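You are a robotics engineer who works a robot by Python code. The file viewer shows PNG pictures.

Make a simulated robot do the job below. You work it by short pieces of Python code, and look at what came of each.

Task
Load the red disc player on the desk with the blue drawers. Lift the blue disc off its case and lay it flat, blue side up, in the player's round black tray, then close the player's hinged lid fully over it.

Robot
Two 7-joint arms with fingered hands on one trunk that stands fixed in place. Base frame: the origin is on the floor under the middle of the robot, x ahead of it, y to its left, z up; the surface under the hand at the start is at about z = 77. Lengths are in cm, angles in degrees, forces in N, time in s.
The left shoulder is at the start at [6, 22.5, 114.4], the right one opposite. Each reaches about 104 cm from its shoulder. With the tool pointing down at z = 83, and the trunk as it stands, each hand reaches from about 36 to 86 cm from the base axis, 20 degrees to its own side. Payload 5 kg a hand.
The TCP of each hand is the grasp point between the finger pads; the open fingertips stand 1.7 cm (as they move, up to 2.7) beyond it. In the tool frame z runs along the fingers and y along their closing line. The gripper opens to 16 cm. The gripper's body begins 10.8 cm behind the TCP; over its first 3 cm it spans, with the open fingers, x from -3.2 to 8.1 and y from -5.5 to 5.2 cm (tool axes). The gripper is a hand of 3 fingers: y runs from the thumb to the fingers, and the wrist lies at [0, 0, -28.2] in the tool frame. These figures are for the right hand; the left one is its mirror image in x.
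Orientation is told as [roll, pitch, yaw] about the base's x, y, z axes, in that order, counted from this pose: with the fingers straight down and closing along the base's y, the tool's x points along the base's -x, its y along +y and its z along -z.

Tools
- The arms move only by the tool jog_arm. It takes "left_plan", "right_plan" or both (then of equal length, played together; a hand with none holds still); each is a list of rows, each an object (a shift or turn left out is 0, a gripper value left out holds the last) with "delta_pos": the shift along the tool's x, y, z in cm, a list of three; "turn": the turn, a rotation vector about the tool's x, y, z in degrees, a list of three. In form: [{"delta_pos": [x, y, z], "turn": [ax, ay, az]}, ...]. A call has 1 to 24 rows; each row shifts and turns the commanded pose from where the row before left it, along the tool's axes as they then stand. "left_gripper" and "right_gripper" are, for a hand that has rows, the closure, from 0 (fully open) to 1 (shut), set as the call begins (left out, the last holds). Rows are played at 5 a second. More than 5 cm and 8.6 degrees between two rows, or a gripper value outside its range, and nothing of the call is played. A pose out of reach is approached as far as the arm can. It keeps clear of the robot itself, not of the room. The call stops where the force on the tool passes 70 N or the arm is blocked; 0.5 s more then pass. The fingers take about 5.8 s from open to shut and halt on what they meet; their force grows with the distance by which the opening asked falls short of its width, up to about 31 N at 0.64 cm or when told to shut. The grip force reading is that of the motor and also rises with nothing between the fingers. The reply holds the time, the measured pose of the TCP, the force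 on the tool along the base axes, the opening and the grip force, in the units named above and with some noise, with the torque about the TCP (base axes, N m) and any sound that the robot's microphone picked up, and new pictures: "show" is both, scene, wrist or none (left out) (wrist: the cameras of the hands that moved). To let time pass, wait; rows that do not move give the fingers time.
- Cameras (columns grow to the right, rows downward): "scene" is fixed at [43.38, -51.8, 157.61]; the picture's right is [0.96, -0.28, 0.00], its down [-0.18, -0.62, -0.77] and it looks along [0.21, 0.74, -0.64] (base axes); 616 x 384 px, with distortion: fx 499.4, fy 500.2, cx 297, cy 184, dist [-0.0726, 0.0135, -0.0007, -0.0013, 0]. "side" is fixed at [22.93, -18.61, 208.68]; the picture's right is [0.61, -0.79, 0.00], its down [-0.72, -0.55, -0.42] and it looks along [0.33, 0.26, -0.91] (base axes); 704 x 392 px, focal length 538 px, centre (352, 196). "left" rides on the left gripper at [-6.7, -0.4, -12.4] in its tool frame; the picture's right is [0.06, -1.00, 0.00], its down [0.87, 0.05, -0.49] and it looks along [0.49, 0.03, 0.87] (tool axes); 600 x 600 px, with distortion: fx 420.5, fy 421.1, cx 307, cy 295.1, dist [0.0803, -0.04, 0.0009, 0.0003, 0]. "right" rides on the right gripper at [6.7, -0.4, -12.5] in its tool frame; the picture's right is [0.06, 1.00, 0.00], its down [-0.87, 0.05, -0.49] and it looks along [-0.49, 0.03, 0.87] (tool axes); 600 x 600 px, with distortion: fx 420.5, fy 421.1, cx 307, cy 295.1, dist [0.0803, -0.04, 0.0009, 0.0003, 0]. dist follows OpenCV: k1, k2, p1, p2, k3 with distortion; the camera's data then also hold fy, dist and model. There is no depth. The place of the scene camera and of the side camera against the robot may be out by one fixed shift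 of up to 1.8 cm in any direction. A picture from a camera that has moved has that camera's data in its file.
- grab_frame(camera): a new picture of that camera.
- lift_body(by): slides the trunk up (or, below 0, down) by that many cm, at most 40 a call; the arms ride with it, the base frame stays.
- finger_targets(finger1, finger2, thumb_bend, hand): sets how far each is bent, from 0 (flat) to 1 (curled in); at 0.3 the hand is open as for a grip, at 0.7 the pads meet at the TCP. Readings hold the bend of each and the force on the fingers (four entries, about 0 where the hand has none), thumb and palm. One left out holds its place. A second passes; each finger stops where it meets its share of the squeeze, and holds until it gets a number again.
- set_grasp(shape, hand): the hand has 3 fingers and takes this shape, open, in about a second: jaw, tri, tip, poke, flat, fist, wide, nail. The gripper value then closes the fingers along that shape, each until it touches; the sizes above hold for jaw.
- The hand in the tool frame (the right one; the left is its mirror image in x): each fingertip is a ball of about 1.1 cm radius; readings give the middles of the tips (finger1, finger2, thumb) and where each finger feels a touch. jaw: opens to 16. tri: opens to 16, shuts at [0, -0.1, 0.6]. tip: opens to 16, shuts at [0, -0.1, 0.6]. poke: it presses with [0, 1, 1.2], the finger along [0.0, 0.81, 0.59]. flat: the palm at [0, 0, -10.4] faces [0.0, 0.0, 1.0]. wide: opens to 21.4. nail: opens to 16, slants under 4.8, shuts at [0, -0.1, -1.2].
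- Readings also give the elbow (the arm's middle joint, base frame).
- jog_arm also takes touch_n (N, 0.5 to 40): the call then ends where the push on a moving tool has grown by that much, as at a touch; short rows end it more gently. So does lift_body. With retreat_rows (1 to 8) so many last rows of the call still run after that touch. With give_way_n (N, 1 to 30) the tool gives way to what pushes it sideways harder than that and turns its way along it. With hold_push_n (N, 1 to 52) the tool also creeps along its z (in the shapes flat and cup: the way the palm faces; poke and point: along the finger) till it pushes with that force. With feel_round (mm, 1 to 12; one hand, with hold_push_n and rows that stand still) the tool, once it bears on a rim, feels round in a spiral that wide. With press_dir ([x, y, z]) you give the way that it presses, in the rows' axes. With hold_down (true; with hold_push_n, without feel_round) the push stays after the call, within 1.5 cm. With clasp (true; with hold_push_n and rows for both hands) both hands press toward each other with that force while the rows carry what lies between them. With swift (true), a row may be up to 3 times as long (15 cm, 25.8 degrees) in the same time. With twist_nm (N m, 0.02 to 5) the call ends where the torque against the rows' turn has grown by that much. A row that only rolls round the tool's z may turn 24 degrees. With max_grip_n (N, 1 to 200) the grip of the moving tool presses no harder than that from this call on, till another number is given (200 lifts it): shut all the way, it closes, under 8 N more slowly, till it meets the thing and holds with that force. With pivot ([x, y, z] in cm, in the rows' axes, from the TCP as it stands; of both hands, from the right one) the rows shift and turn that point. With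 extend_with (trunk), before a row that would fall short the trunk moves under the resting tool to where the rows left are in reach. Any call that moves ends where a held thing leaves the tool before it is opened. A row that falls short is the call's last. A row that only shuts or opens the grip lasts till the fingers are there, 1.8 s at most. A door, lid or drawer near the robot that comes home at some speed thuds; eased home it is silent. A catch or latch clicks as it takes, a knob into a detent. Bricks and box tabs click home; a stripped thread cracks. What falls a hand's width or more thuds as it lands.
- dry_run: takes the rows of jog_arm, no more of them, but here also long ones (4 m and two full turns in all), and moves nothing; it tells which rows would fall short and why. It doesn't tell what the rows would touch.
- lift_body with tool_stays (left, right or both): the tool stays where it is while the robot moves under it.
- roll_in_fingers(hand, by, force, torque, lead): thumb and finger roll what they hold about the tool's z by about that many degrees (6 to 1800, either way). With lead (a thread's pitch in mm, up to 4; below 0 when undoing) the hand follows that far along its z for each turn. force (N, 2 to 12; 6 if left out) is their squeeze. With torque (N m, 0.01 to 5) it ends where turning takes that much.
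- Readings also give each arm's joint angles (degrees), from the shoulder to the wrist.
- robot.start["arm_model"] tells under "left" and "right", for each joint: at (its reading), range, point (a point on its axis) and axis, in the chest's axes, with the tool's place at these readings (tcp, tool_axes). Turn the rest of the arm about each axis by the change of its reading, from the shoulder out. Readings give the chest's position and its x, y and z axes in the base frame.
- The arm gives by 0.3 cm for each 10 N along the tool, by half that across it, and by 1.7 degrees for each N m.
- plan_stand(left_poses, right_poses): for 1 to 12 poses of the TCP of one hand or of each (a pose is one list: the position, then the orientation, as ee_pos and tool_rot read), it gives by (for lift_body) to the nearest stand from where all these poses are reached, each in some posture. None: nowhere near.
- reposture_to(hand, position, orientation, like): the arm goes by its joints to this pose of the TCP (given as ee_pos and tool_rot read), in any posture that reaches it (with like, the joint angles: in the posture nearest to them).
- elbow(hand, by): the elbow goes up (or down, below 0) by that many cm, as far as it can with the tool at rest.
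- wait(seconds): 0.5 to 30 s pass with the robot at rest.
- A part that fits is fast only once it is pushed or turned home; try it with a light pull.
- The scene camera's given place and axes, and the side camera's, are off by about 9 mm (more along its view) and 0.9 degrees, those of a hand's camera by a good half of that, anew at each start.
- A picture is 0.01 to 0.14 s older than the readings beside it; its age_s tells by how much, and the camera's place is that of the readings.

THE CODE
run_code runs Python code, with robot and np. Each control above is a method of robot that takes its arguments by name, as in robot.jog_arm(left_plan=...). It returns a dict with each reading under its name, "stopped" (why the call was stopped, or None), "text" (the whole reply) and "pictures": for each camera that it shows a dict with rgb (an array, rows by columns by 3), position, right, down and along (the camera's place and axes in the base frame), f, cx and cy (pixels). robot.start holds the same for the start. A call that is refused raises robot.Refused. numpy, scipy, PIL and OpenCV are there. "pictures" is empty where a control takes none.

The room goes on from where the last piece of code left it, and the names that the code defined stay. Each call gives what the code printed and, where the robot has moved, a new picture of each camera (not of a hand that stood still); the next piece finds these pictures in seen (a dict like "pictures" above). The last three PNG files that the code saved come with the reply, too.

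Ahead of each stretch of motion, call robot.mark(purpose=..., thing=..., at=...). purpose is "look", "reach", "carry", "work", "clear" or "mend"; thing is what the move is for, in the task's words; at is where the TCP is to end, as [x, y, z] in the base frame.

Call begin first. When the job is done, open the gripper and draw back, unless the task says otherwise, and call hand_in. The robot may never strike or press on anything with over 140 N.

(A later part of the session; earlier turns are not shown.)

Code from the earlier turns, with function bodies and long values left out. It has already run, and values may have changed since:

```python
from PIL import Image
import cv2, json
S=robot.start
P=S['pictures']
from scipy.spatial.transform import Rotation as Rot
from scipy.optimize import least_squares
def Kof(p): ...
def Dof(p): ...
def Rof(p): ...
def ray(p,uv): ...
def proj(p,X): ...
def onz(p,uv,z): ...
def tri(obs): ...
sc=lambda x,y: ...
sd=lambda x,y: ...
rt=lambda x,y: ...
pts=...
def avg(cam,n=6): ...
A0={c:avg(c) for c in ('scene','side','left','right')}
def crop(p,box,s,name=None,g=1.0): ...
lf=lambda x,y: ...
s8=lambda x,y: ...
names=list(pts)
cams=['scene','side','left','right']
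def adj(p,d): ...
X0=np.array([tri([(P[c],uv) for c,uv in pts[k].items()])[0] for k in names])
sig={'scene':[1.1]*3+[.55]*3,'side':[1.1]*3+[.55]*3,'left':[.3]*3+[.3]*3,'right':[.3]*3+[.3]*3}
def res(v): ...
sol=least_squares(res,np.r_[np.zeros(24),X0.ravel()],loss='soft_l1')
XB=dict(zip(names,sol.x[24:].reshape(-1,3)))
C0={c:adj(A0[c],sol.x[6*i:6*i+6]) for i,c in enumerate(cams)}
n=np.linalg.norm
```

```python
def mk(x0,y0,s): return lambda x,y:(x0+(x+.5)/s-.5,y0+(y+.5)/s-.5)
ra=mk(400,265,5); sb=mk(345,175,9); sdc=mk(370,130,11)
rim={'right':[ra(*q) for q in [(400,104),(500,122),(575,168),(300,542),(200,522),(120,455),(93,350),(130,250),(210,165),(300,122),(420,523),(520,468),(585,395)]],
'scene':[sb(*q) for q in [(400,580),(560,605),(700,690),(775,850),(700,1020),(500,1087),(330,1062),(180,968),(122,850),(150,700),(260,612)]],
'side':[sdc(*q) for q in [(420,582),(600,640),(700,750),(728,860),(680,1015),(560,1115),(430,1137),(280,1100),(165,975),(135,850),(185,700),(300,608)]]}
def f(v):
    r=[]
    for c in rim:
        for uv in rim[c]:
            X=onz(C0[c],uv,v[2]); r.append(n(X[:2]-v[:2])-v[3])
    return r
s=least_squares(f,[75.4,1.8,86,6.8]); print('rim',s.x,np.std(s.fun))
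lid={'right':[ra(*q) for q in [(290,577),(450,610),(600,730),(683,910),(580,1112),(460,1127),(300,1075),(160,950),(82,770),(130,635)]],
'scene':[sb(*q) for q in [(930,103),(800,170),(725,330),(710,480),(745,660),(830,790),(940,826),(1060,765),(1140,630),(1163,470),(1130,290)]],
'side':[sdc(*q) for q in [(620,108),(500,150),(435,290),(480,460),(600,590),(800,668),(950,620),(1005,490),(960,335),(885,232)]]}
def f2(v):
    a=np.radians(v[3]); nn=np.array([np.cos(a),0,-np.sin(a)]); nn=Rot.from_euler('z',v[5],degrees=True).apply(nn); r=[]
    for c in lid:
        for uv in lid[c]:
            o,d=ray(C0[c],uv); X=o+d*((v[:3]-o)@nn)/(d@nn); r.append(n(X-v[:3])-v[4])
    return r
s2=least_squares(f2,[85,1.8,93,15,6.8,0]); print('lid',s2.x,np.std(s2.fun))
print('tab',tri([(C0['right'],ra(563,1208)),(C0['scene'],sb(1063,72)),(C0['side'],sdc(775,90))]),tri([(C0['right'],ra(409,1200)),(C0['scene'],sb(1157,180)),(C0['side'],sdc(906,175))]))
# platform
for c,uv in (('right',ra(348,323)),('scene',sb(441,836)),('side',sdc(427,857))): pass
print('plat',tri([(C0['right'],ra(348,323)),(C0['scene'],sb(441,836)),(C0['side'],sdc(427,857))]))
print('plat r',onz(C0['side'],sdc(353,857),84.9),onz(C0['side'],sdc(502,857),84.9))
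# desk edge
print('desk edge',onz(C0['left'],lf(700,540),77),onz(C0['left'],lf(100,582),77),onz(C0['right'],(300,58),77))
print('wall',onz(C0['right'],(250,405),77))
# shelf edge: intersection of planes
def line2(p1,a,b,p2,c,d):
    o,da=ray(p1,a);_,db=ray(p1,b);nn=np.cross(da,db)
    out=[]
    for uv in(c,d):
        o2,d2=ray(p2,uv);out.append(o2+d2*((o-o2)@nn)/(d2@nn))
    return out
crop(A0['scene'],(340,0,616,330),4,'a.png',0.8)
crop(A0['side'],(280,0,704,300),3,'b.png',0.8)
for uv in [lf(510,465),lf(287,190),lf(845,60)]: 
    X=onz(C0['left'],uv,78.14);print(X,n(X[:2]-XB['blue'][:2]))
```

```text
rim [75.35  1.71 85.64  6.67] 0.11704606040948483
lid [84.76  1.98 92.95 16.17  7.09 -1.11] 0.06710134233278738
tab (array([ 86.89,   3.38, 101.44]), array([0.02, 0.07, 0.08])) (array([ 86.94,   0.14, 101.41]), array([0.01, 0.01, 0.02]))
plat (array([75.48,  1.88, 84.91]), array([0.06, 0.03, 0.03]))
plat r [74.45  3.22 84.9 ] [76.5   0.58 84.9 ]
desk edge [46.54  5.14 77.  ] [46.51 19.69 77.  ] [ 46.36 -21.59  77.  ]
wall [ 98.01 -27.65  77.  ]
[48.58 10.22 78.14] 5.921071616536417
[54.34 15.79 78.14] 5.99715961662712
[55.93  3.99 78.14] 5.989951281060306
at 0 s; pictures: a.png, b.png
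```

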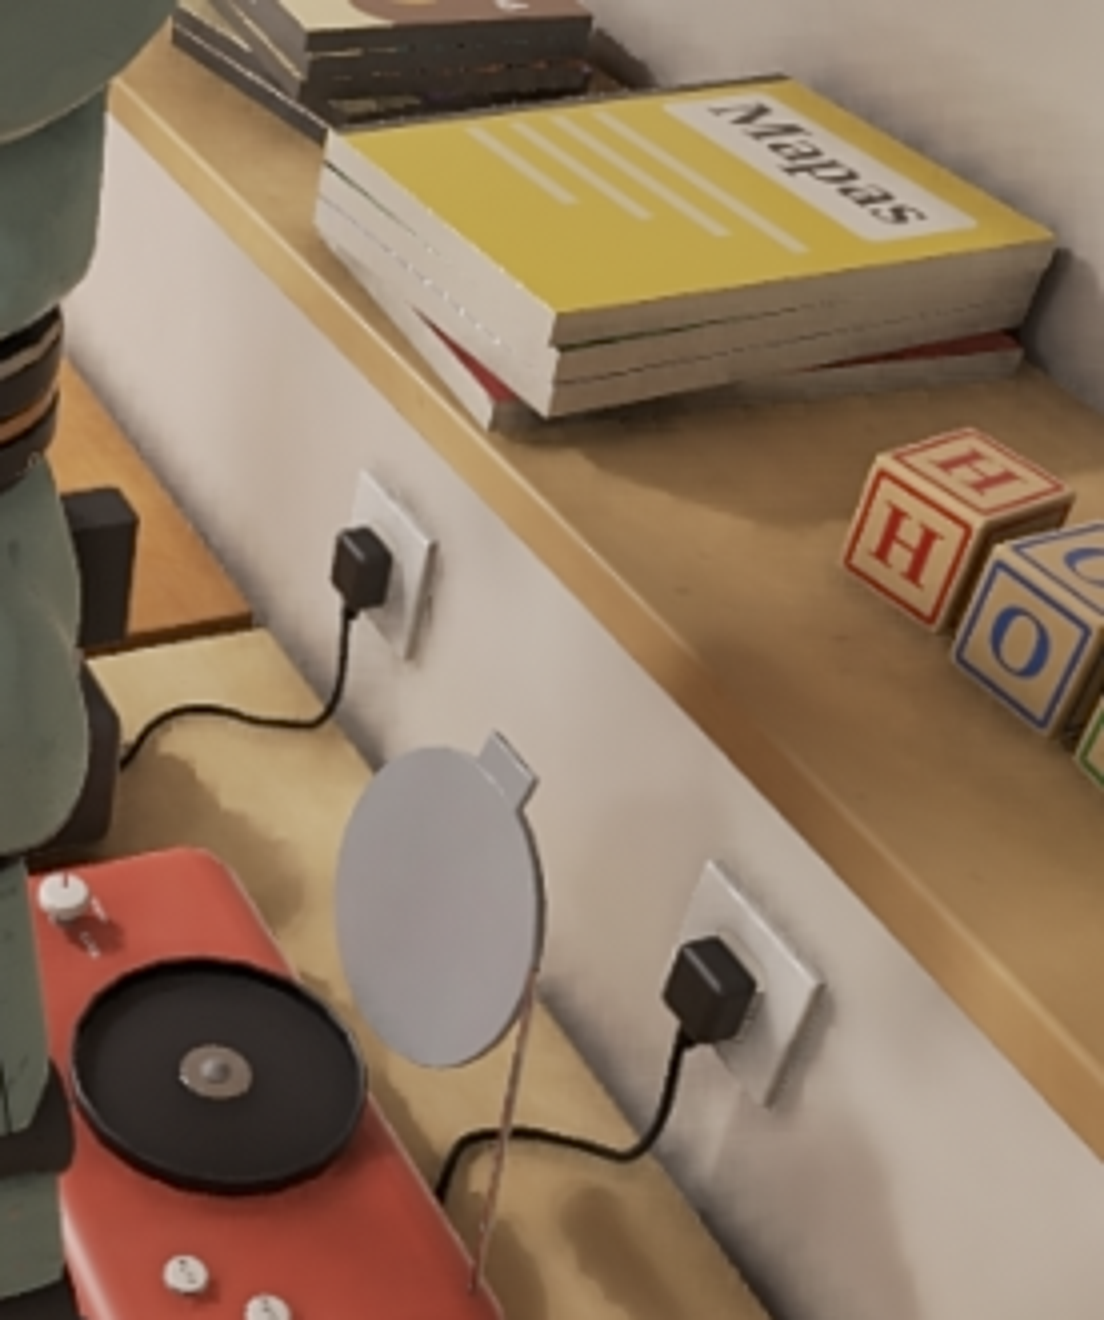

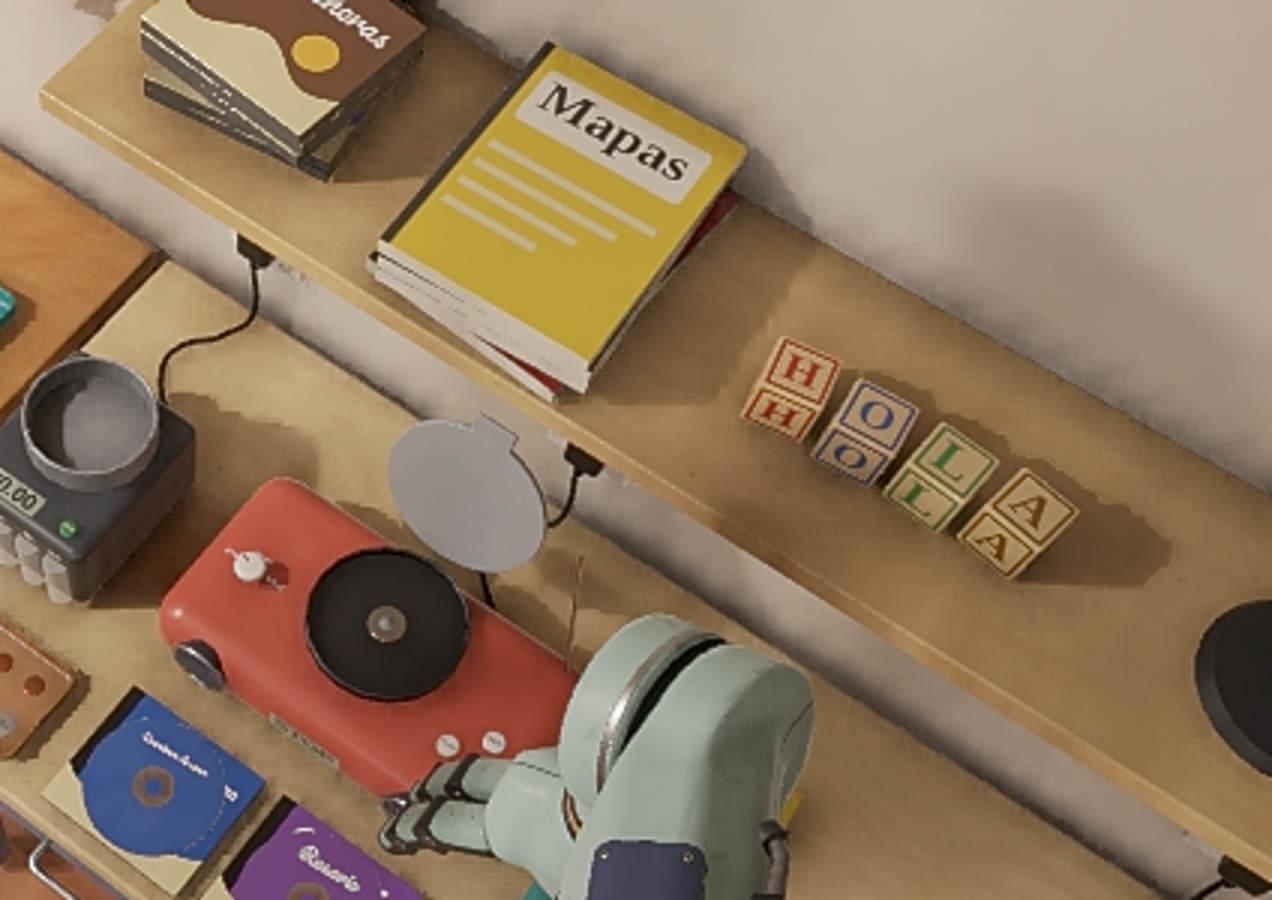

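```python
a4=mk(340,0,4); b3=mk(280,0,3)
for nm,u,v in [('book near R top',(555,315),(589,360)),('book nearL',(330,133),(378,240)),('red book bottom',(490,430),(553,402)),('book farR',(1056,237),(747,151)),('H bottom L',(838,565),(740,415))]:
    print(nm,tri([(C0['scene'],a4(*u)),(C0['side'],b3(*v))]))
print('shelf top edge',line2(C0['scene'],a4(125,88),a4(1100,1068),C0['side'],b3(45,93),b3(1100,762)))
print('shelf low edge',line2(C0['scene'],a4(112,115),a4(1100,1157),C0['side'],b3(42,108),b3(1100,778)))
print('stop label',tri([(C0['right'],rt(408,541)),(C0['side'],sd(615,718))]),tri([(C0['right'],rt(578,546)),(C0['side'],sd(503,640))]))
print('speaker',tri([(C0['right'],rt(226,517)),(C0['side'],sd(712,795))]))
print('coin sorter',onz(C0['side'],sd(195,455),77), onz(C0['side'],sd(200,140),90))
print('handle',tri([(C0['left'],lf(505,595)),(C0['scene'],s8(75,785)),(C0['side'],sd(240,997))]))
```

```text
book near R top (array([ 78.78,  -4.75, 126.44]), array([0.13, 0.13]))
book nearL (array([ 78.44,   9.97, 126.24]), array([0.05, 0.05]))
red book bottom (array([ 77.98,  -3.87, 121.95]), array([0.09, 0.09]))
book farR (array([ 98.15,  -4.42, 126.51]), array([0.03, 0.03]))
H bottom L (array([ 84.33, -13.35, 121.82]), array([0.07, 0.07]))
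shelf top edge [array([ 78.17,  36.67, 120.95]), array([ 76.54, -40.01, 122.83])]
shelf low edge [array([ 78.02,  36.98, 119.4 ]), array([ 77.29, -41.08, 120.24])]
stop label (array([64.46, -1.54, 82.01]), array([0.05, 0.05])) (array([64.23,  5.1 , 82.35]), array([0.02, 0.02]))
speaker (array([67.51, -6.61, 71.78]), array([0.1, 0.1]))
coin sorter [64.32 25.14 77.  ] [73.79 31.57 90.  ]
handle (array([44.77,  6.94, 67.52]), array([0.45, 0.3 , 0.16]))
at 0 s; pictures: none, as the robot has not moved
```

```python
R0=np.diag([-1.,1,-1])
def Rm(rpy): return Rot.from_euler('xyz',rpy,degrees=True).as_matrix()@R0
def rpy_of(R): return Rot.from_matrix(R@R0.T).as_euler('xyz',degrees=True)
last=S
def pose(r=None,h='left'):
    r=r or last; return np.array(r[h+'_ee_pos'],float),Rm(r[h+'_tool_rot'])
def rows_from(poses,start):
    p,R=start; out=[]
    for q,Q in poses:
        out.append({'delta_pos':[float(x) for x in R.T@(np.array(q)-p)],'turn':[float(x) for x in np.degrees(Rot.from_matrix(R.T@Q).as_rotvec())]})
        p,R=np.array(q,float),Q
    return out
def ease(N,k=2):
    w=np.ones(N)
    for i in range(min(k,N//2)): w[i]=w[-1-i]=(i+1)/(k+1)
    return np.cumsum(w)/w.sum()
def lin(p0,e0,p1,e1,N,k=2):
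    p0,e0,p1,e1=map(lambda a:np.array(a,float),(p0,e0,p1,e1))
    return [(p0+(p1-p0)*t,Rm(e0+(e1-e0)*t)) for t in ease(N,k)]
def mx(rows): return max(n(r['delta_pos']) for r in rows),max(n(r['turn']) for r in rows)
def rep(r):
    print('stopped',r['stopped'])
    print('\n'.join(l for l in r['text'].split('\n') if not l.startswith('right_') and not l.startswith('chest axes')))
print('coin tray edge',onz(C0['left'],lf(62,200),78.3),onz(C0['left'],lf(55,450),78.3),onz(C0['scene'],s8(250,52),78.3))
W1=[54,11,97]
path=lin(S['left_ee_pos'],S['left_tool_rot'],W1,[0,0,-178],23)
rows1=rows_from(path,pose()); print(mx(rows1))
print(robot.dry_run(left_plan=rows1)['text'])
key=lin(S['left_ee_pos'],S['left_tool_rot'],W1,[0,0,-178],6,0)+[([55.4,8.7,83],Rm([0,0,-230])),([51.3,13.6,78.8],Rm([0,0,-230])),([55,11,92],Rm([0,0,-220])),([75,1.8,88],Rm([0,17,-180]))]
print(Rm([0,17,-180]))
print(robot.dry_run(left_plan=rows_from(key,pose()))['text'])
```

```text
coin tray edge [54.45 20.8  78.3 ] [49.56 20.93 78.3 ] [53.08 20.3  78.3 ]
(np.float64(1.4191819207779692), np.float64(8.476191811363675))
every row is in reach
left fingertips at the last pose, as now bent (base frame): [[52.8, 1.8, 96.3], [55.8, 1.9, 96.3], [53.7, 20.1, 96.4]]
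[[ 0.96  0.    0.29]
 [ 0.   -1.    0.  ]
 [ 0.29  0.   -0.96]]
every row is in reach
left fingertips at the last pose, as now bent (base frame): [[73.8, -7.4, 87.0], [76.7, -7.4, 87.9], [75.2, 10.9, 87.5]]
at 0 s; pictures: scene, side
```

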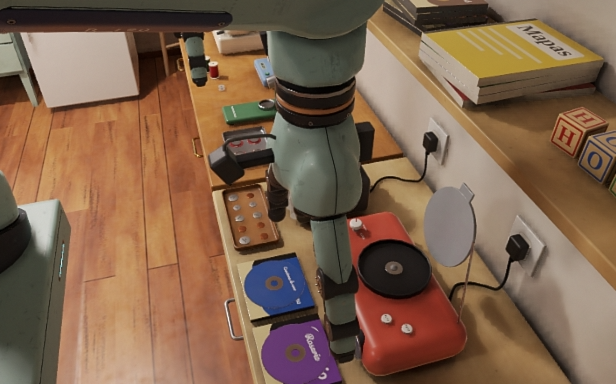

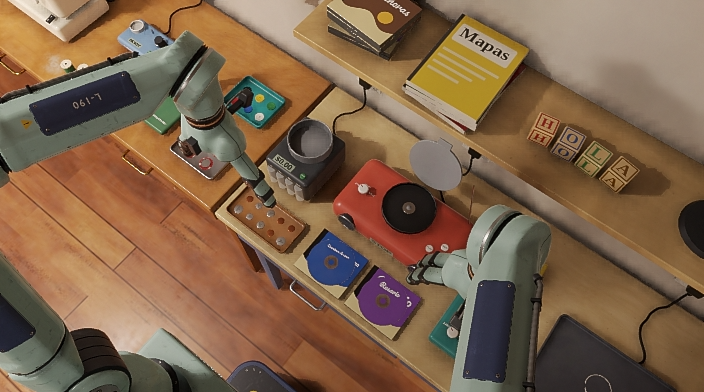

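```python
robot.mark(purpose='reach',thing='blue disc',at=[55.4,8.7,79.8])
last=robot.jog_arm(left_plan=rows1,left_gripper=0.2); rep(last)
A1={c:avg(c,4) for c in ('scene','side','left')}; r1=last
crop(A1['left'],(0,0,600,600),2,'a.png',0.7)
```

```text
stopped None
time: 5.1
left_ee_pos: [53.99, 10.88, 96.92]
left_tool_rot: [-0.2, 0.2, -178.1]
left_force: [0.4, 0.5, -0.3]
left_torque: [0.04, 0.01, 0.0]
left_finger_gap: 12.43
left_grip_force: 0.0
left_shape: jaw
left_bend: [0.38, 0.38, 0.39]
left_finger forces: [0.1, 0.1, 0.0, 0.0, 0.0, 0.0]
left_fingertips: [[-1.45, 7.37, 0.59], [1.47, 7.47, 0.59], [0.02, -7.55, 0.41]]
left_joint angles: [-0.2, 35.0, 22.0, 108.9, -57.7, 62.1, -56.1]
left_elbow: [31.9, 31.57, 144.08]
left joints allow a turn about the tool's z of: [120.0, -360.0]
trunk travel left (down, up): [-53.2, 5.8]
chest position: [-0.04, 0.07, 114.41]
at 5 s; pictures: scene, left, side, a.png
```

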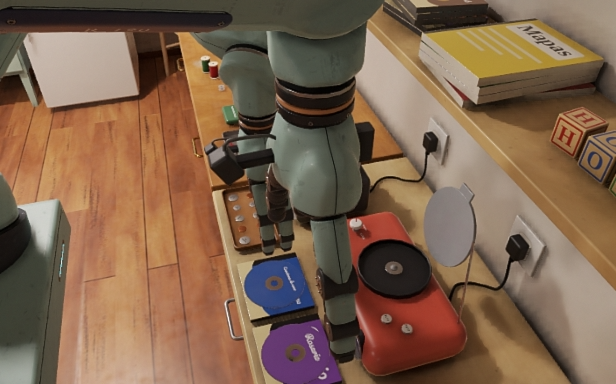

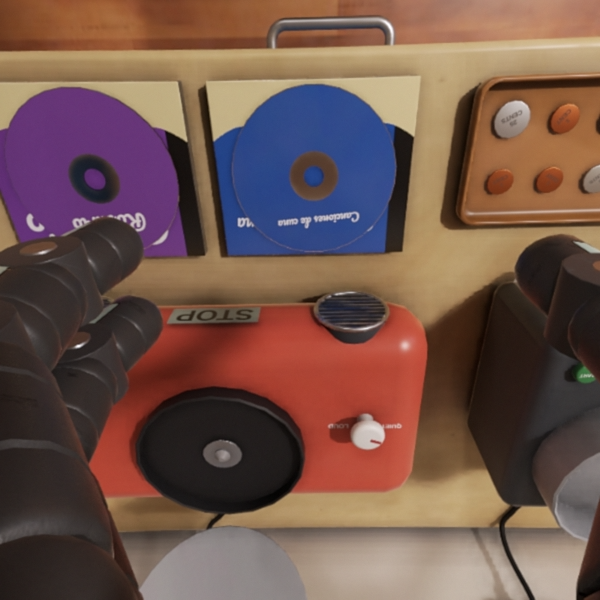

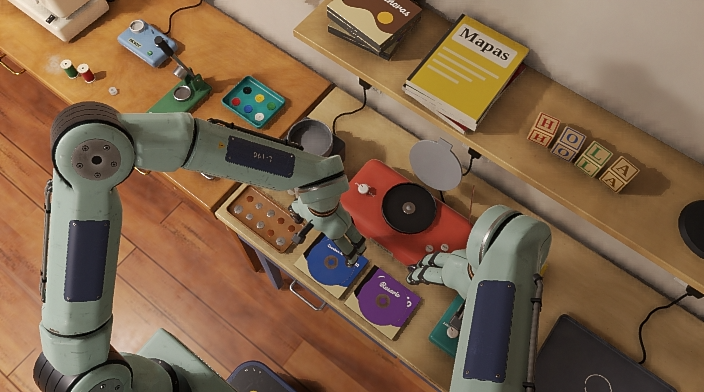

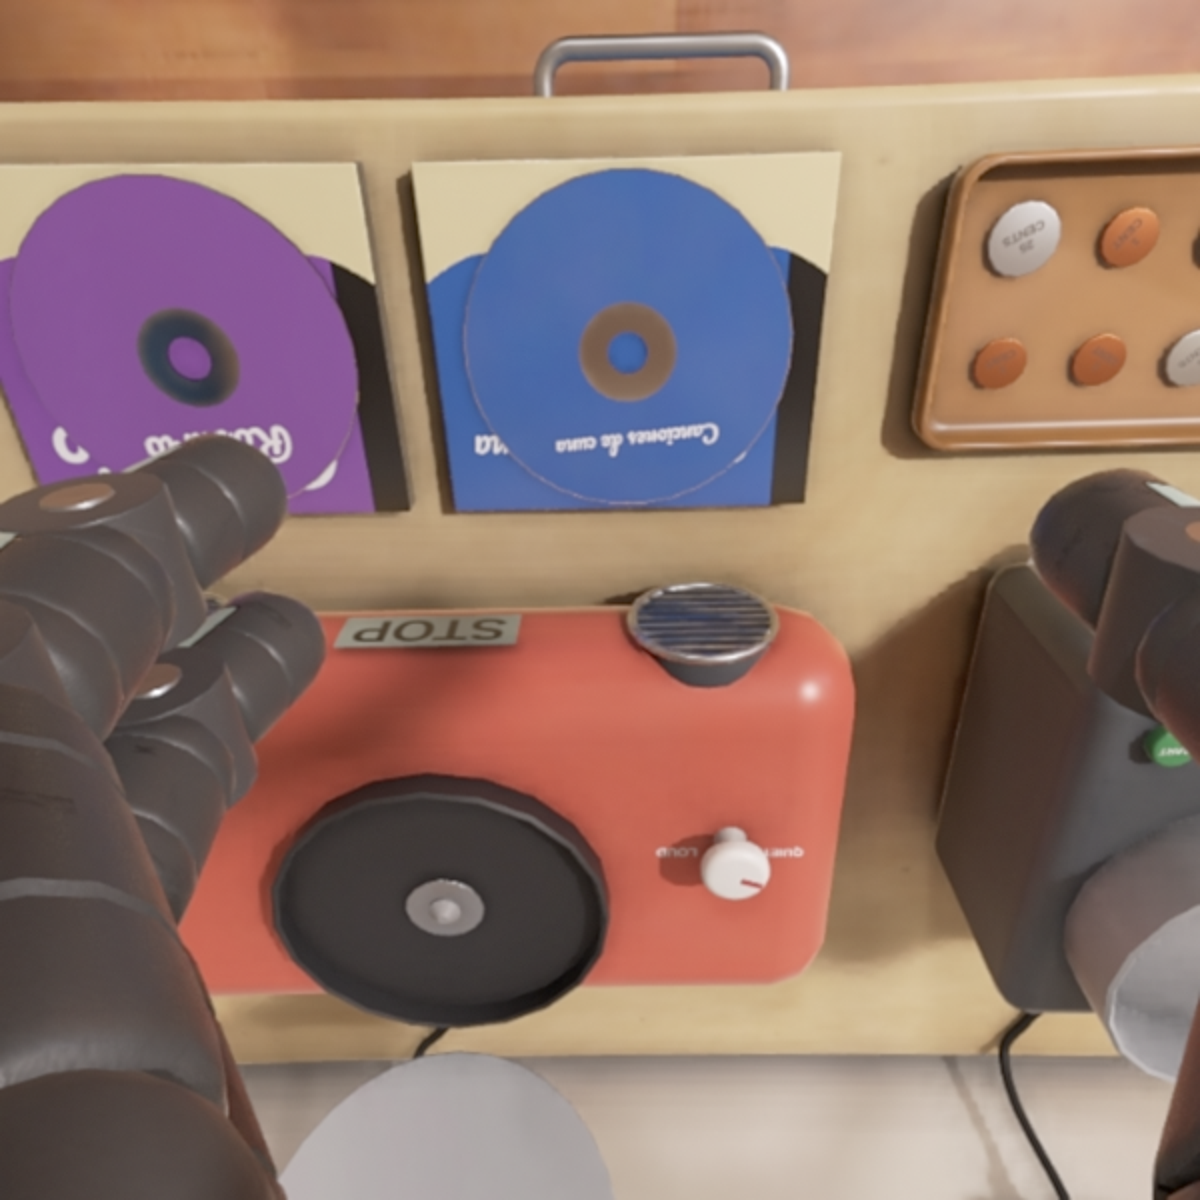

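```python
def avg(cam,k=6):
    L=[];Q=[];Rs=[]
    for i in range(k):
        r=robot.grab_frame(camera=cam); p=r['pictures'][cam]; L.append(p['rgb'].astype(float));Q.append(p);Rs.append(r)
    q=dict(p); q['rgb']=np.mean(L,0)
    for a in('position','right','down','along'): q[a]=np.mean([x[a] for x in Q],0)
    q['last']=r
    return q
A1['left']=avg('left',6); print(A1['left']['last'].keys(), A1['left']['position'])
crop(A1['left'],(190,60,440,270),5,'a.png',0.7)
crop(A1['left'],(120,370,320,550),6,'b.png',0.45)
crop(A1['left'],(0,190,200,420),5,'c.png',0.45)
```

```text
dict_keys(['stopped', 'text', 'taken', 'pictures']) [ 47.24  11.14 109.38]
at 5 s; pictures: a.png, b.png, c.png
```

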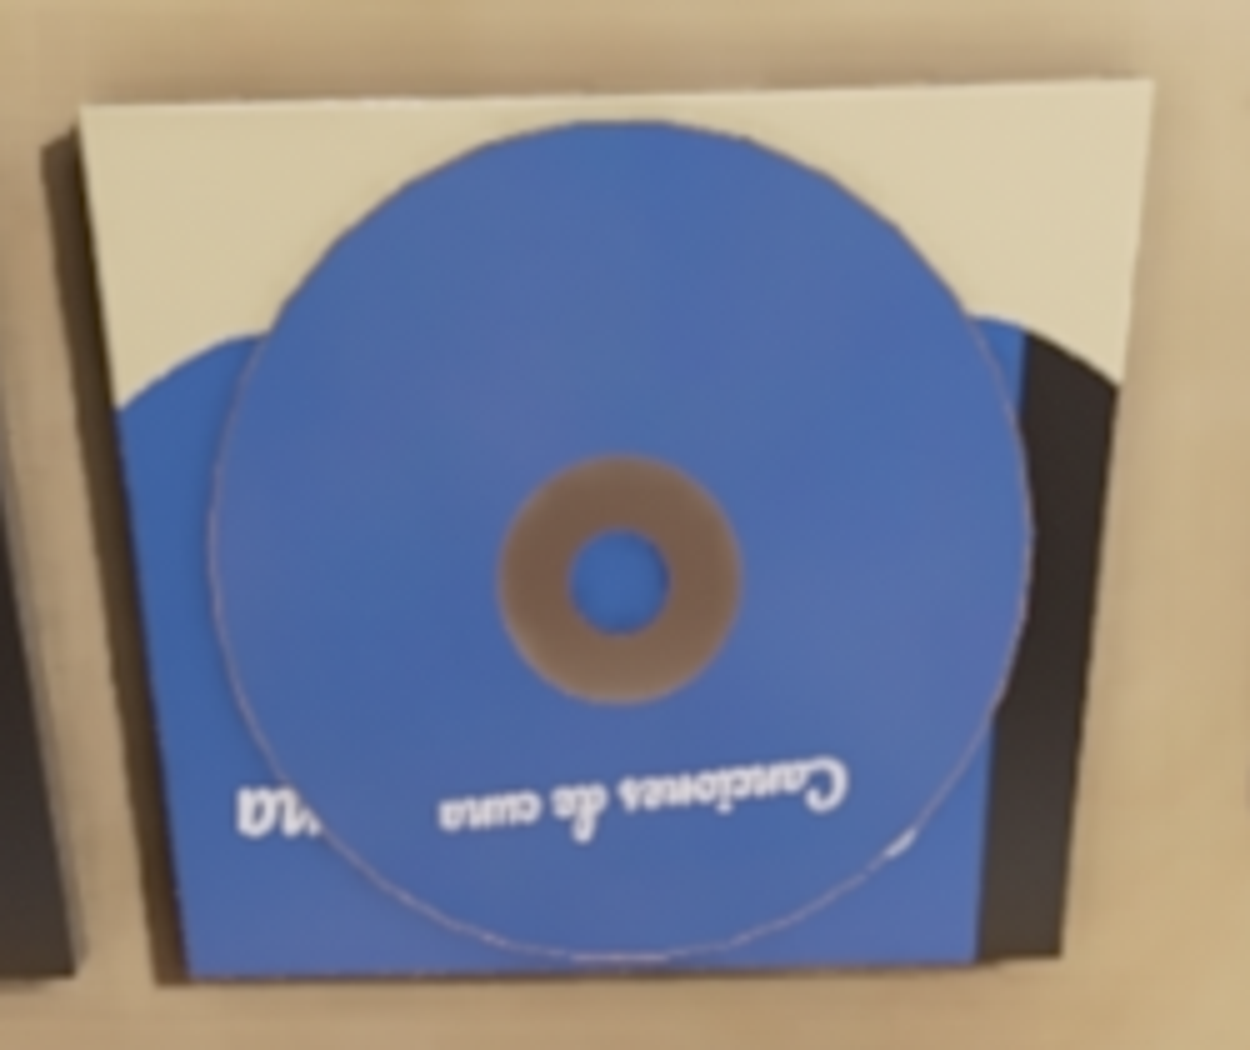

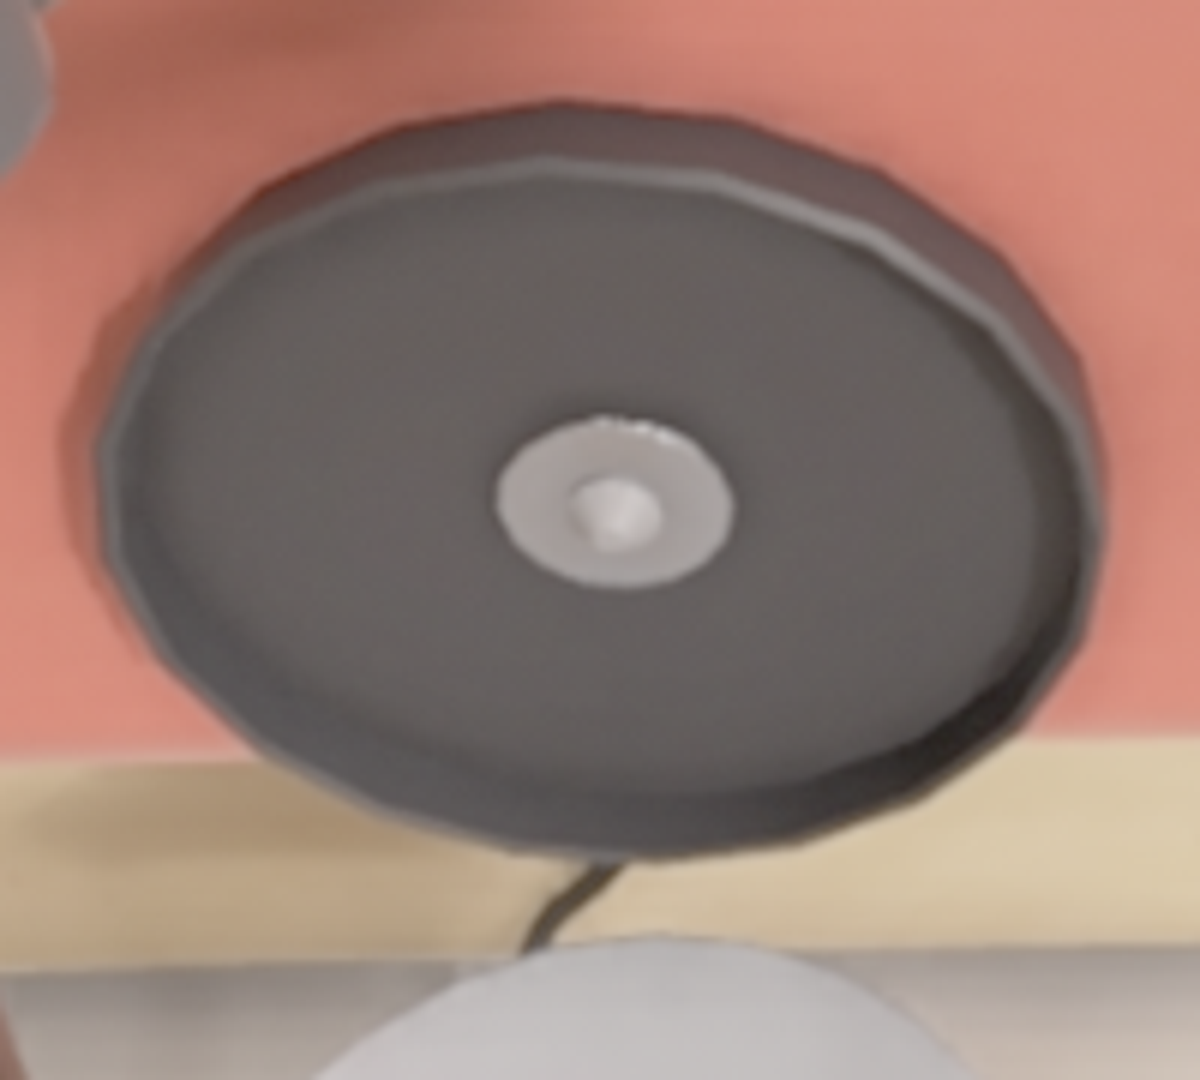

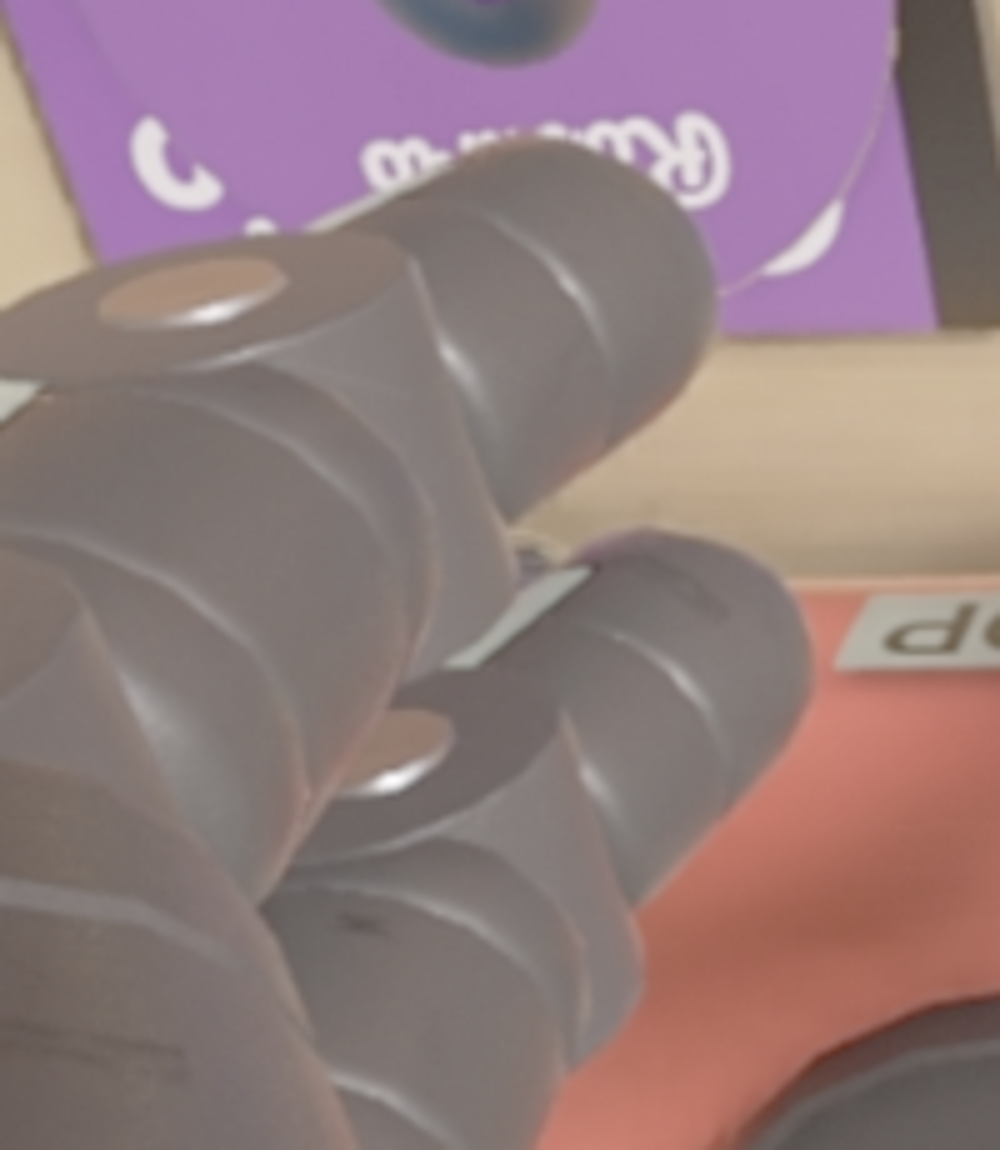

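```python
la=mk(190,60,5); lb=mk(120,370,6); l2=mk(0,0,2)
V={'scene':(A0['scene'],'scene'),'side':(A0['side'],'side'),'left':(A0['left'],'left'),'right':(A0['right'],'right'),'l1':(A1['left'],'left')}
pts['blue']['l1']=la(619,582)
pts['case_nearR']['l1']=la(80,105); pts['case_nearL']['l1']=la(1153,80); pts['case_farR']['l1']=la(188,979); pts['case_farL']['l1']=la(1062,957)
pts['pcase_nearL']['l1']=l2(356,162); pts['pcase_farL']['l1']=la(74,975); pts['purple']['l1']=l2(189,358)
pts['coin1']['l1']=l2(1024,239);pts['coin2']['l1']=l2(1000,363);pts['coin3']['l1']=l2(1099,359)
pts['spindle']=dict(right=ra(348,323),scene=sb(441,836),side=sdc(427,857),l1=lb(615,504))
pts['knob']['l1']=l2(737,875)
pts['tabL']=dict(right=ra(563,1208),scene=sb(1063,72),side=sdc(775,90)); pts['tabR']=dict(right=ra(409,1200),scene=sb(1157,180),side=sdc(906,175))
def adjc(p,d):
    q=dict(p); Rc=Rof(p).T
    q['position']=np.array(p['position'])+Rc@d[:3]
    Rn=Rc@Rot.from_rotvec(np.radians(d[3:])).as_matrix()
    q['right'],q['down'],q['along']=Rn.T
    return q
sig['scene']=sig['side']=[1.3]*3+[.55]*3
def BA(extra=None):
    global CAL,XB,CV
    names=list(pts); vs=[k for k in V if V[k][1]=='left']
    X0=np.array([tri([(V[c][0],uv) for c,uv in pts[k].items()])[0] for k in names])
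    m=24+6*len(vs)
    def unpack(v):
        cal={c:v[6*i:6*i+6] for i,c in enumerate(cams)}
        C={k:adjc(p,cal[c]+(v[24+6*vs.index(k):30+6*vs.index(k)] if k in vs else 0)) for k,(p,c) in V.items()}
        return cal,C,dict(zip(names,v[m:].reshape(-1,3)))
    def res(v):
        cal,C,X=unpack(v); r=[]
        for c in V:
            ks=[k for k in names if c in pts[k]]
            if ks: r+=list(((proj(C[c],[X[k] for k in ks])-np.array([pts[k][c] for k in ks]))/0.45).ravel())
        for c in cams: r+=list(cal[c]/sig[c])
        r+=list(v[24:m]/np.tile([.04]*3+[.08]*3,len(vs)))
        zs=[X[k][2] for k in names if 'case' in k]+[X['blue'][2]-.12,X['purple'][2]-.12]
        r+=list((np.array(zs)-np.mean(zs))/0.04)
        if extra: r+=list(extra(cal,C,X))
        return np.array(r)
    sol=least_squares(res,np.r_[np.zeros(m),X0.ravel()],loss='soft_l1')
    CAL,CV,XB=unpack(sol.x); print(sol.cost,CAL)
    for k in names: print(k,XB[k])
BA()
print(n(XB['case_farR']-XB['case_nearR']),n(XB['case_nearL']-XB['case_nearR']))
for uv in [la(620,120),la(212,550),la(1032,540),la(620,958)]:
    X=onz(CV['l1'],uv,XB['blue'][2]);print(X,n(X[:2]-XB['blue'][:2]))
rim['l1']=[lb(*q) for q in [(545,167),(715,183),(872,238),(990,322),(1066,424),(1097,533),(1078,640),(1015,725),(915,795),(795,839),(660,856),(515,848),(380,812),(258,745),(170,660),(115,562),(108,452),(152,348),(245,258),(380,193)]]
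def f(v):
    r=[]
    for c in rim:
        for uv in rim[c]:
            X=onz(CV[c],uv,v[2]); r.append((n(X[:2]-v[:2])-v[3])*(2 if c=='l1' else 1))
    return r
s=least_squares(f,[75.4,1.8,86,6.8]); print('rim',s.x,np.std(s.fun)); RIM=s.x
for uv in [lb(545,157),lb(545,177),lb(98,452),lb(118,452)]: print(n(onz(CV['l1'],uv,RIM[2])[:2]-RIM[:2]))
for z in (84,84.3,84.6): print(z,n(onz(CV['l1'],lb(565,101),z)[:2]-RIM[:2]),n(onz(CV['l1'],lb(670,795),z)[:2]-RIM[:2]))
print('coin tray',onz(CV['l1'],l2(955,185),78.3),onz(CV['l1'],l2(915,420),78.3),'desk edge',onz(CV['l1'],l2(600,97),77))
# fingertips overlay
def tips(r,h='left'):
    p,R=pose(r,h); return p+np.array(r[h+'_fingertips'])@R.T
def overlay(cam,curves,box,s,name,g=0.6):
    im=np.array(crop(cam,box,s,None,g))
    for X,col in curves:
        for u in proj(cam,X): 
            if np.all(np.abs(u)<5000): cv2.circle(im,(int(round((u[0]+.5-box[0])*s-.5)),int(round((u[1]+.5-box[1])*s-.5))),1,col,-1)
    Image.fromarray(im).save(name)
def ballc(cam,c,r=1.1):
    d=c-cam['position'];L=n(d);d=d/L;a=np.cross(d,[0.3,0.5,1]);a/=n(a);b=np.cross(d,a);t=np.linspace(0,2*np.pi,60)
    return c-d*r*r/L+r*np.sqrt(1-r*r/L/L)*(np.outer(np.cos(t),a)+np.outer(np.sin(t),b))
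overlay(CV['l1'],[(ballc(CV['l1'],c),(0,255,0)) for c in tips(r1)],(0,180,600,400),3,'a.png')
```

```text
24.775961569400955 {'scene': array([-0.54,  1.41,  0.97,  0.12, -0.85, -0.08]), 'side': array([ 0.44, -0.37,  1.85,  0.05,  0.45, -0.17]), 'left': array([-1.05, -0.14,  0.04,  0.48,  0.08, -0.48]), 'right': array([ 0.04, -0.01, -0.41,  0.21, -0.17,  0.42])}
blue [54.68 10.48 77.74]
purple [54.63 -5.54 77.74]
spindle [75.9  2.4 84.6]
play [70.12 -7.58 84.66]
next [ 72.63 -10.4   84.74]
tabL [ 87.44   3.93 101.31]
tabR [ 87.51   0.65 101.27]
case_farR [60.91  3.35 77.63]
case_nearR [48.43  3.4  77.58]
case_nearL [48.46 17.57 77.61]
case_farL [60.89 17.55 77.61]
pcase_nearL [48.42  1.57 77.6 ]
pcase_farL [60.84  1.5  77.61]
ant_base [ 81.71 -11.58  84.39]
ant_top [ 82.26  -8.59 100.72]
knob [72.67 14.28 86.07]
coin1 [51.34 24.2  77.39]
coin2 [55.63 24.34 77.25]
coin3 [55.64 27.98 77.14]
coin4 [51.33 38.91 77.23]
coin5 [55.39 38.51 77.22]
12.47666500555114 14.170889844260266
[48.71 10.55 77.74] 5.963036785526556
[54.11  4.52 77.74] 5.986882586656255
[54.24 16.48 77.74] 6.02291341642698
[60.67 10.39 77.74] 5.991321346928078
rim [75.9   2.38 85.2   6.73] 0.12061403144234915
6.88764806533492
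6.560488880374421
6.79252007580557
6.540744707496781
84 6.73464907726704 7.036599598745053
84.3 6.997559153160944 6.61128941276824
84.6 7.261542943428447 6.187362037778406
coin tray [49.52 21.21 78.3 ] [57.35 21.2  78.3 ] desk edge [46.72  9.69 77.  ]
at 5 s; pictures: a.png
```

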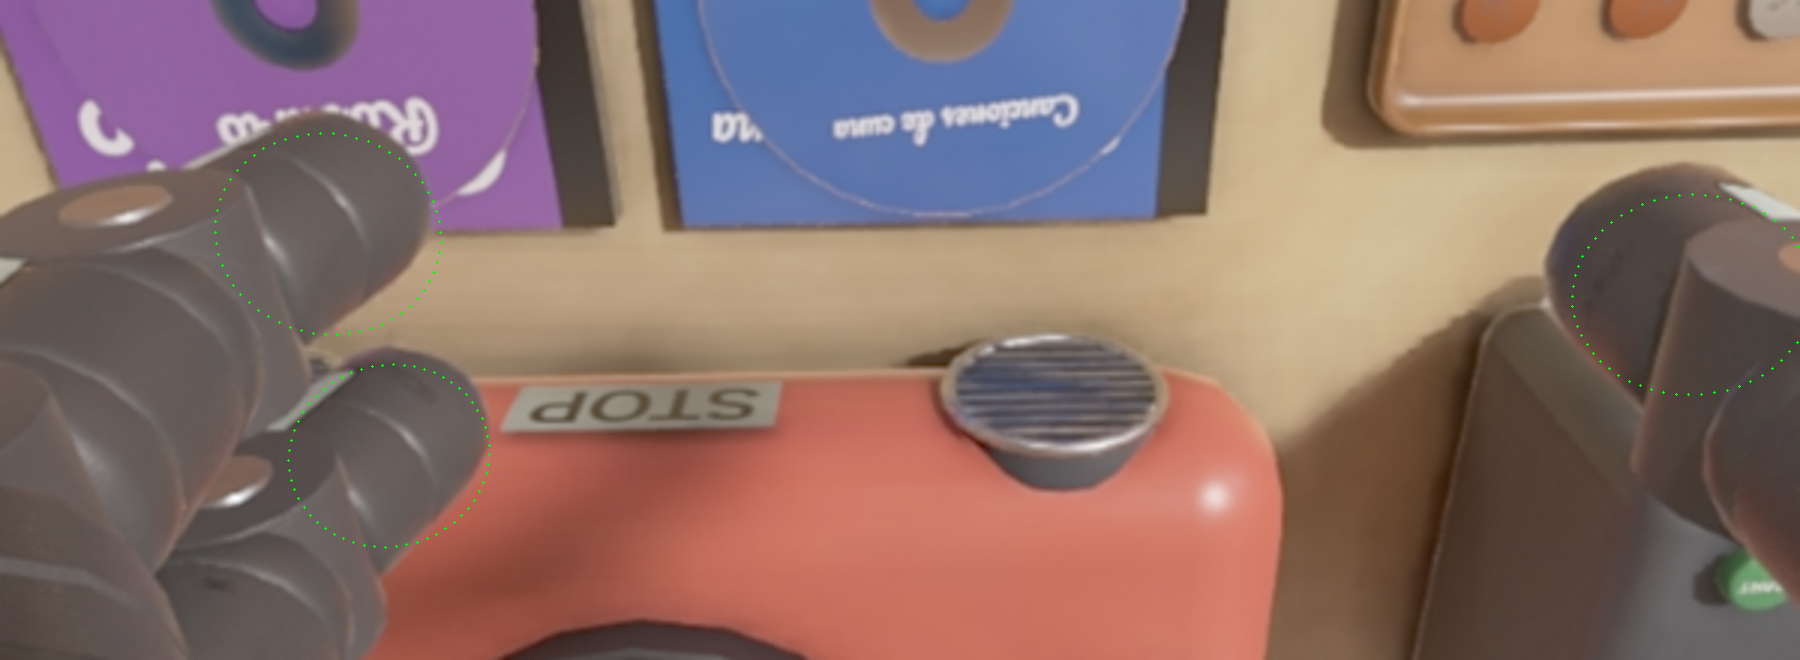

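```python
lc=mk(0,190,5); lo=mk(0,180,3)
SIL=[('l1',r1,0,[lc(*q) for q in [(530,137),(600,150),(670,200),(712,270),(718,320),(690,385)]]),
('l1',r1,1,[lc(*q) for q in [(650,530),(730,548),(790,600),(812,670),(790,740)]]),
('l1',r1,2,[lo(*q) for q in [(1685,163),(1620,178),(1570,215),(1546,265),(1555,310),(1730,175)]]),
('left',S,0,[lc(*q) for q in [(270,147),(350,162),(430,215),(472,280),(470,350)]]),
('left',S,1,[lc(*q) for q in [(440,545),(520,565),(575,615),(595,680),(585,735)]])]
# nominal camera in the tool frame
p,R=pose(S); pl=S['pictures']['left']
CT=dict(pl); CT['position']=R.T@(pl['position']-p)
for k in('right','down','along'): CT[k]=R.T@pl[k]
print(CT['position'],CT['right'],CT['down'],CT['along'])
p,R=pose(r1); print(R.T@(A1['left']['position']-p))
def extra(cal,C,X):
    c=adjc(CT,cal['left']); r=[]
    for v,rr,i,uvs in SIL:
        t=np.array(rr['left_fingertips'][i])
        for uv in uvs:
            o,d=ray(c,uv); r.append((n(np.cross(t-o,d))-1.1)/0.08)
    return r
BA(extra)
s=least_squares(f,[75.4,1.8,86,6.8]); print('rim',s.x,np.std(s.fun)); RIM=s.x
print(np.array(extra(CAL,0,0))*.08)
print('coin tray',onz(CV['l1'],l2(955,185),78.),onz(CV['l1'],l2(915,420),78.),'desk edge',onz(CV['l1'],l2(600,97),76.6))
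overlay(CV['l1'],[(ballc(CV['l1'],c),(0,255,0)) for c in tips(r1)],(0,180,600,400),3,'a.png')
```

```text
[ -6.64  -0.57 -12.51] [ 0.06 -1.   -0.  ] [ 0.87  0.05 -0.49] [0.49 0.03 0.87]
[ -6.69  -0.53 -12.48]
30.835395299839895 {'scene': array([-0.76,  1.2 ,  1.16,  0.13, -0.7 ,  0.11]), 'side': array([ 0.43, -0.38,  2.07,  0.09,  0.47,  0.05]), 'left': array([-0.88,  0.18, -0.15,  0.74, -0.17, -0.29]), 'right': array([ 0.11, -0.  , -0.53,  0.21, -0.13,  0.65])}
blue [54.69 10.52 78.15]
purple [54.58 -5.45 78.15]
spindle [75.8   2.41 84.92]
play [69.99 -7.53 85.01]
next [ 72.48 -10.34  85.08]
tabL [ 87.29   3.84 101.59]
tabR [ 87.35   0.58 101.54]
case_farR [60.86  3.4  78.03]
case_nearR [48.44  3.49 77.98]
case_nearL [48.53 17.62 78.02]
case_farL [60.89 17.53 78.01]
pcase_nearL [48.42  1.67 78.  ]
pcase_farL [60.78  1.55 78.01]
ant_base [ 81.53 -11.55  84.71]
ant_top [ 82.1   -8.6  100.96]
knob [72.63 14.24 86.39]
coin1 [51.43 24.21 77.78]
coin2 [55.71 24.33 77.62]
coin3 [55.73 27.97 77.48]
coin4 [51.47 38.92 77.58]
coin5 [55.53 38.51 77.55]
rim [75.81  2.38 85.5   6.69] 0.12135746762905024
[ 0.    0.   -0.03 -0.03 -0.03 -0.07 -0.06 -0.02  0.02  0.05  0.04  0.07  0.01  0.01  0.05  0.05  0.06  0.04  0.01 -0.04 -0.05 -0.1  -0.03  0.03
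  0.07  0.08  0.08]
coin tray [49.65 21.49 78.  ] [57.62 21.43 78.  ] desk edge [46.74  9.76 76.6 ]
at 5 s; pictures: a.png
```

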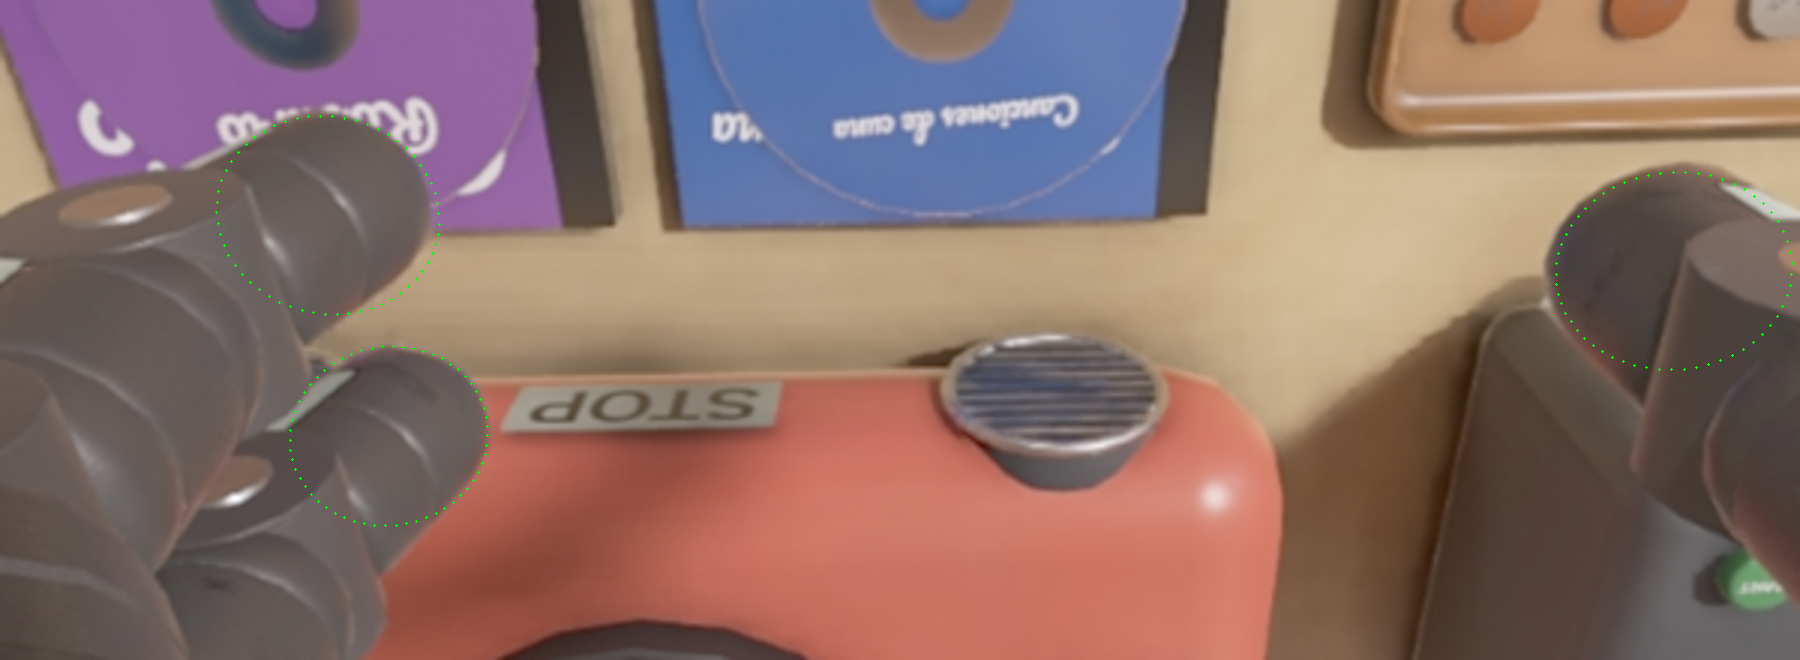

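```python
def go(p1,e1,N,k=2,e0=None,**kw):
    global last
    p0,R=pose()
    if e0 is None:
        e0=np.array(last['left_tool_rot'],float); e0[2]+=360*round((e1[2]-e0[2])/360)
    rows=rows_from(lin(p0,e0,p1,e1,N,k),(p0,R))+[{'delta_pos':[0,0,0]}]*kw.pop('still',0)
    last=robot.jog_arm(left_plan=rows,**kw); rep(last); return last
robot.mark(purpose='reach',thing='blue disc',at=[55.65,9.35,79.85])
r2=go([55.65,9.35,81.0],[0,0,-230],14,3,left_gripper=0.7)
A2=avg('left',4)
p,_=pose()
last=robot.jog_arm(left_plan=[{'delta_pos':[0,0,0.3]}]*2+[{'delta_pos':[0,0,0.12]}]*10,touch_n=2.0); rep(last); r3=last
A3=avg('left',4)
crop(A3,(0,0,600,600),2,'a.png',0.7)
```

```text
stopped None
time: 8.2
left_ee_pos: [55.79, 9.48, 80.98]
left_tool_rot: [0.2, -0.2, 130.1]
left_force: [0.9, 0.3, 0.7]
left_torque: [-0.03, 0.02, 0.0]
left_finger_gap: 4.71
left_grip_force: 0.0
left_shape: jaw
left_bend: [0.58, 0.58, 0.58]
left_finger forces: [0.0, 0.1, 0.0, 0.0, 0.0, 0.0]
left_fingertips: [[-1.44, 3.48, 0.67], [1.52, 3.33, 0.64], [0.01, -3.61, 0.44]]
left_joint angles: [3.2, 53.9, 19.9, 105.9, -71.9, 50.2, -92.3]
left_elbow: [40.38, 30.21, 133.51]
left joints allow a turn about the tool's z of: [80.0, -360.0]
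trunk travel left (down, up): [-53.2, 5.8]
chest position: [-0.04, 0.06, 114.41]
stopped stopped in row 7 (left hand): the force on the tool changed by as much as was asked; the commanded pose now lies on the row's line, as far along as the tool got
time: 10.2
left_ee_pos: [55.7, 9.34, 79.99]
left_tool_rot: [0.1, -0.1, 130.2]
left_force: [-0.3, -0.1, 1.8]
left_torque: [0.0, -0.01, 0.04]
left_finger_gap: 4.71
left_grip_force: 0.0
left_shape: jaw
left_bend: [0.58, 0.58, 0.58]
left_finger forces: [0.2, 0.6, 0.1, 0.1, 0.2, 0.0]
left_fingertips: [[-1.44, 3.48, 0.67], [1.52, 3.33, 0.64], [0.01, -3.61, 0.44]]
left_touch: [-, [1.75, 3.39, 1.89], -]
left_joint angles: [3.0, 54.8, 19.2, 105.9, -72.5, 49.1, -91.1]
left_elbow: [41.0, 29.99, 132.98]
left joints allow a turn about the tool's z of: [80.0, -360.0]
trunk travel left (down, up): [-53.2, 5.8]
chest position: [-0.05, 0.06, 114.41]
stopped in row 7 (left hand): the force on the tool changed by as much as was asked; the commanded pose now lies on the row's line, as far along as the tool got
at 10 s; pictures: scene, left, side, a.png
```

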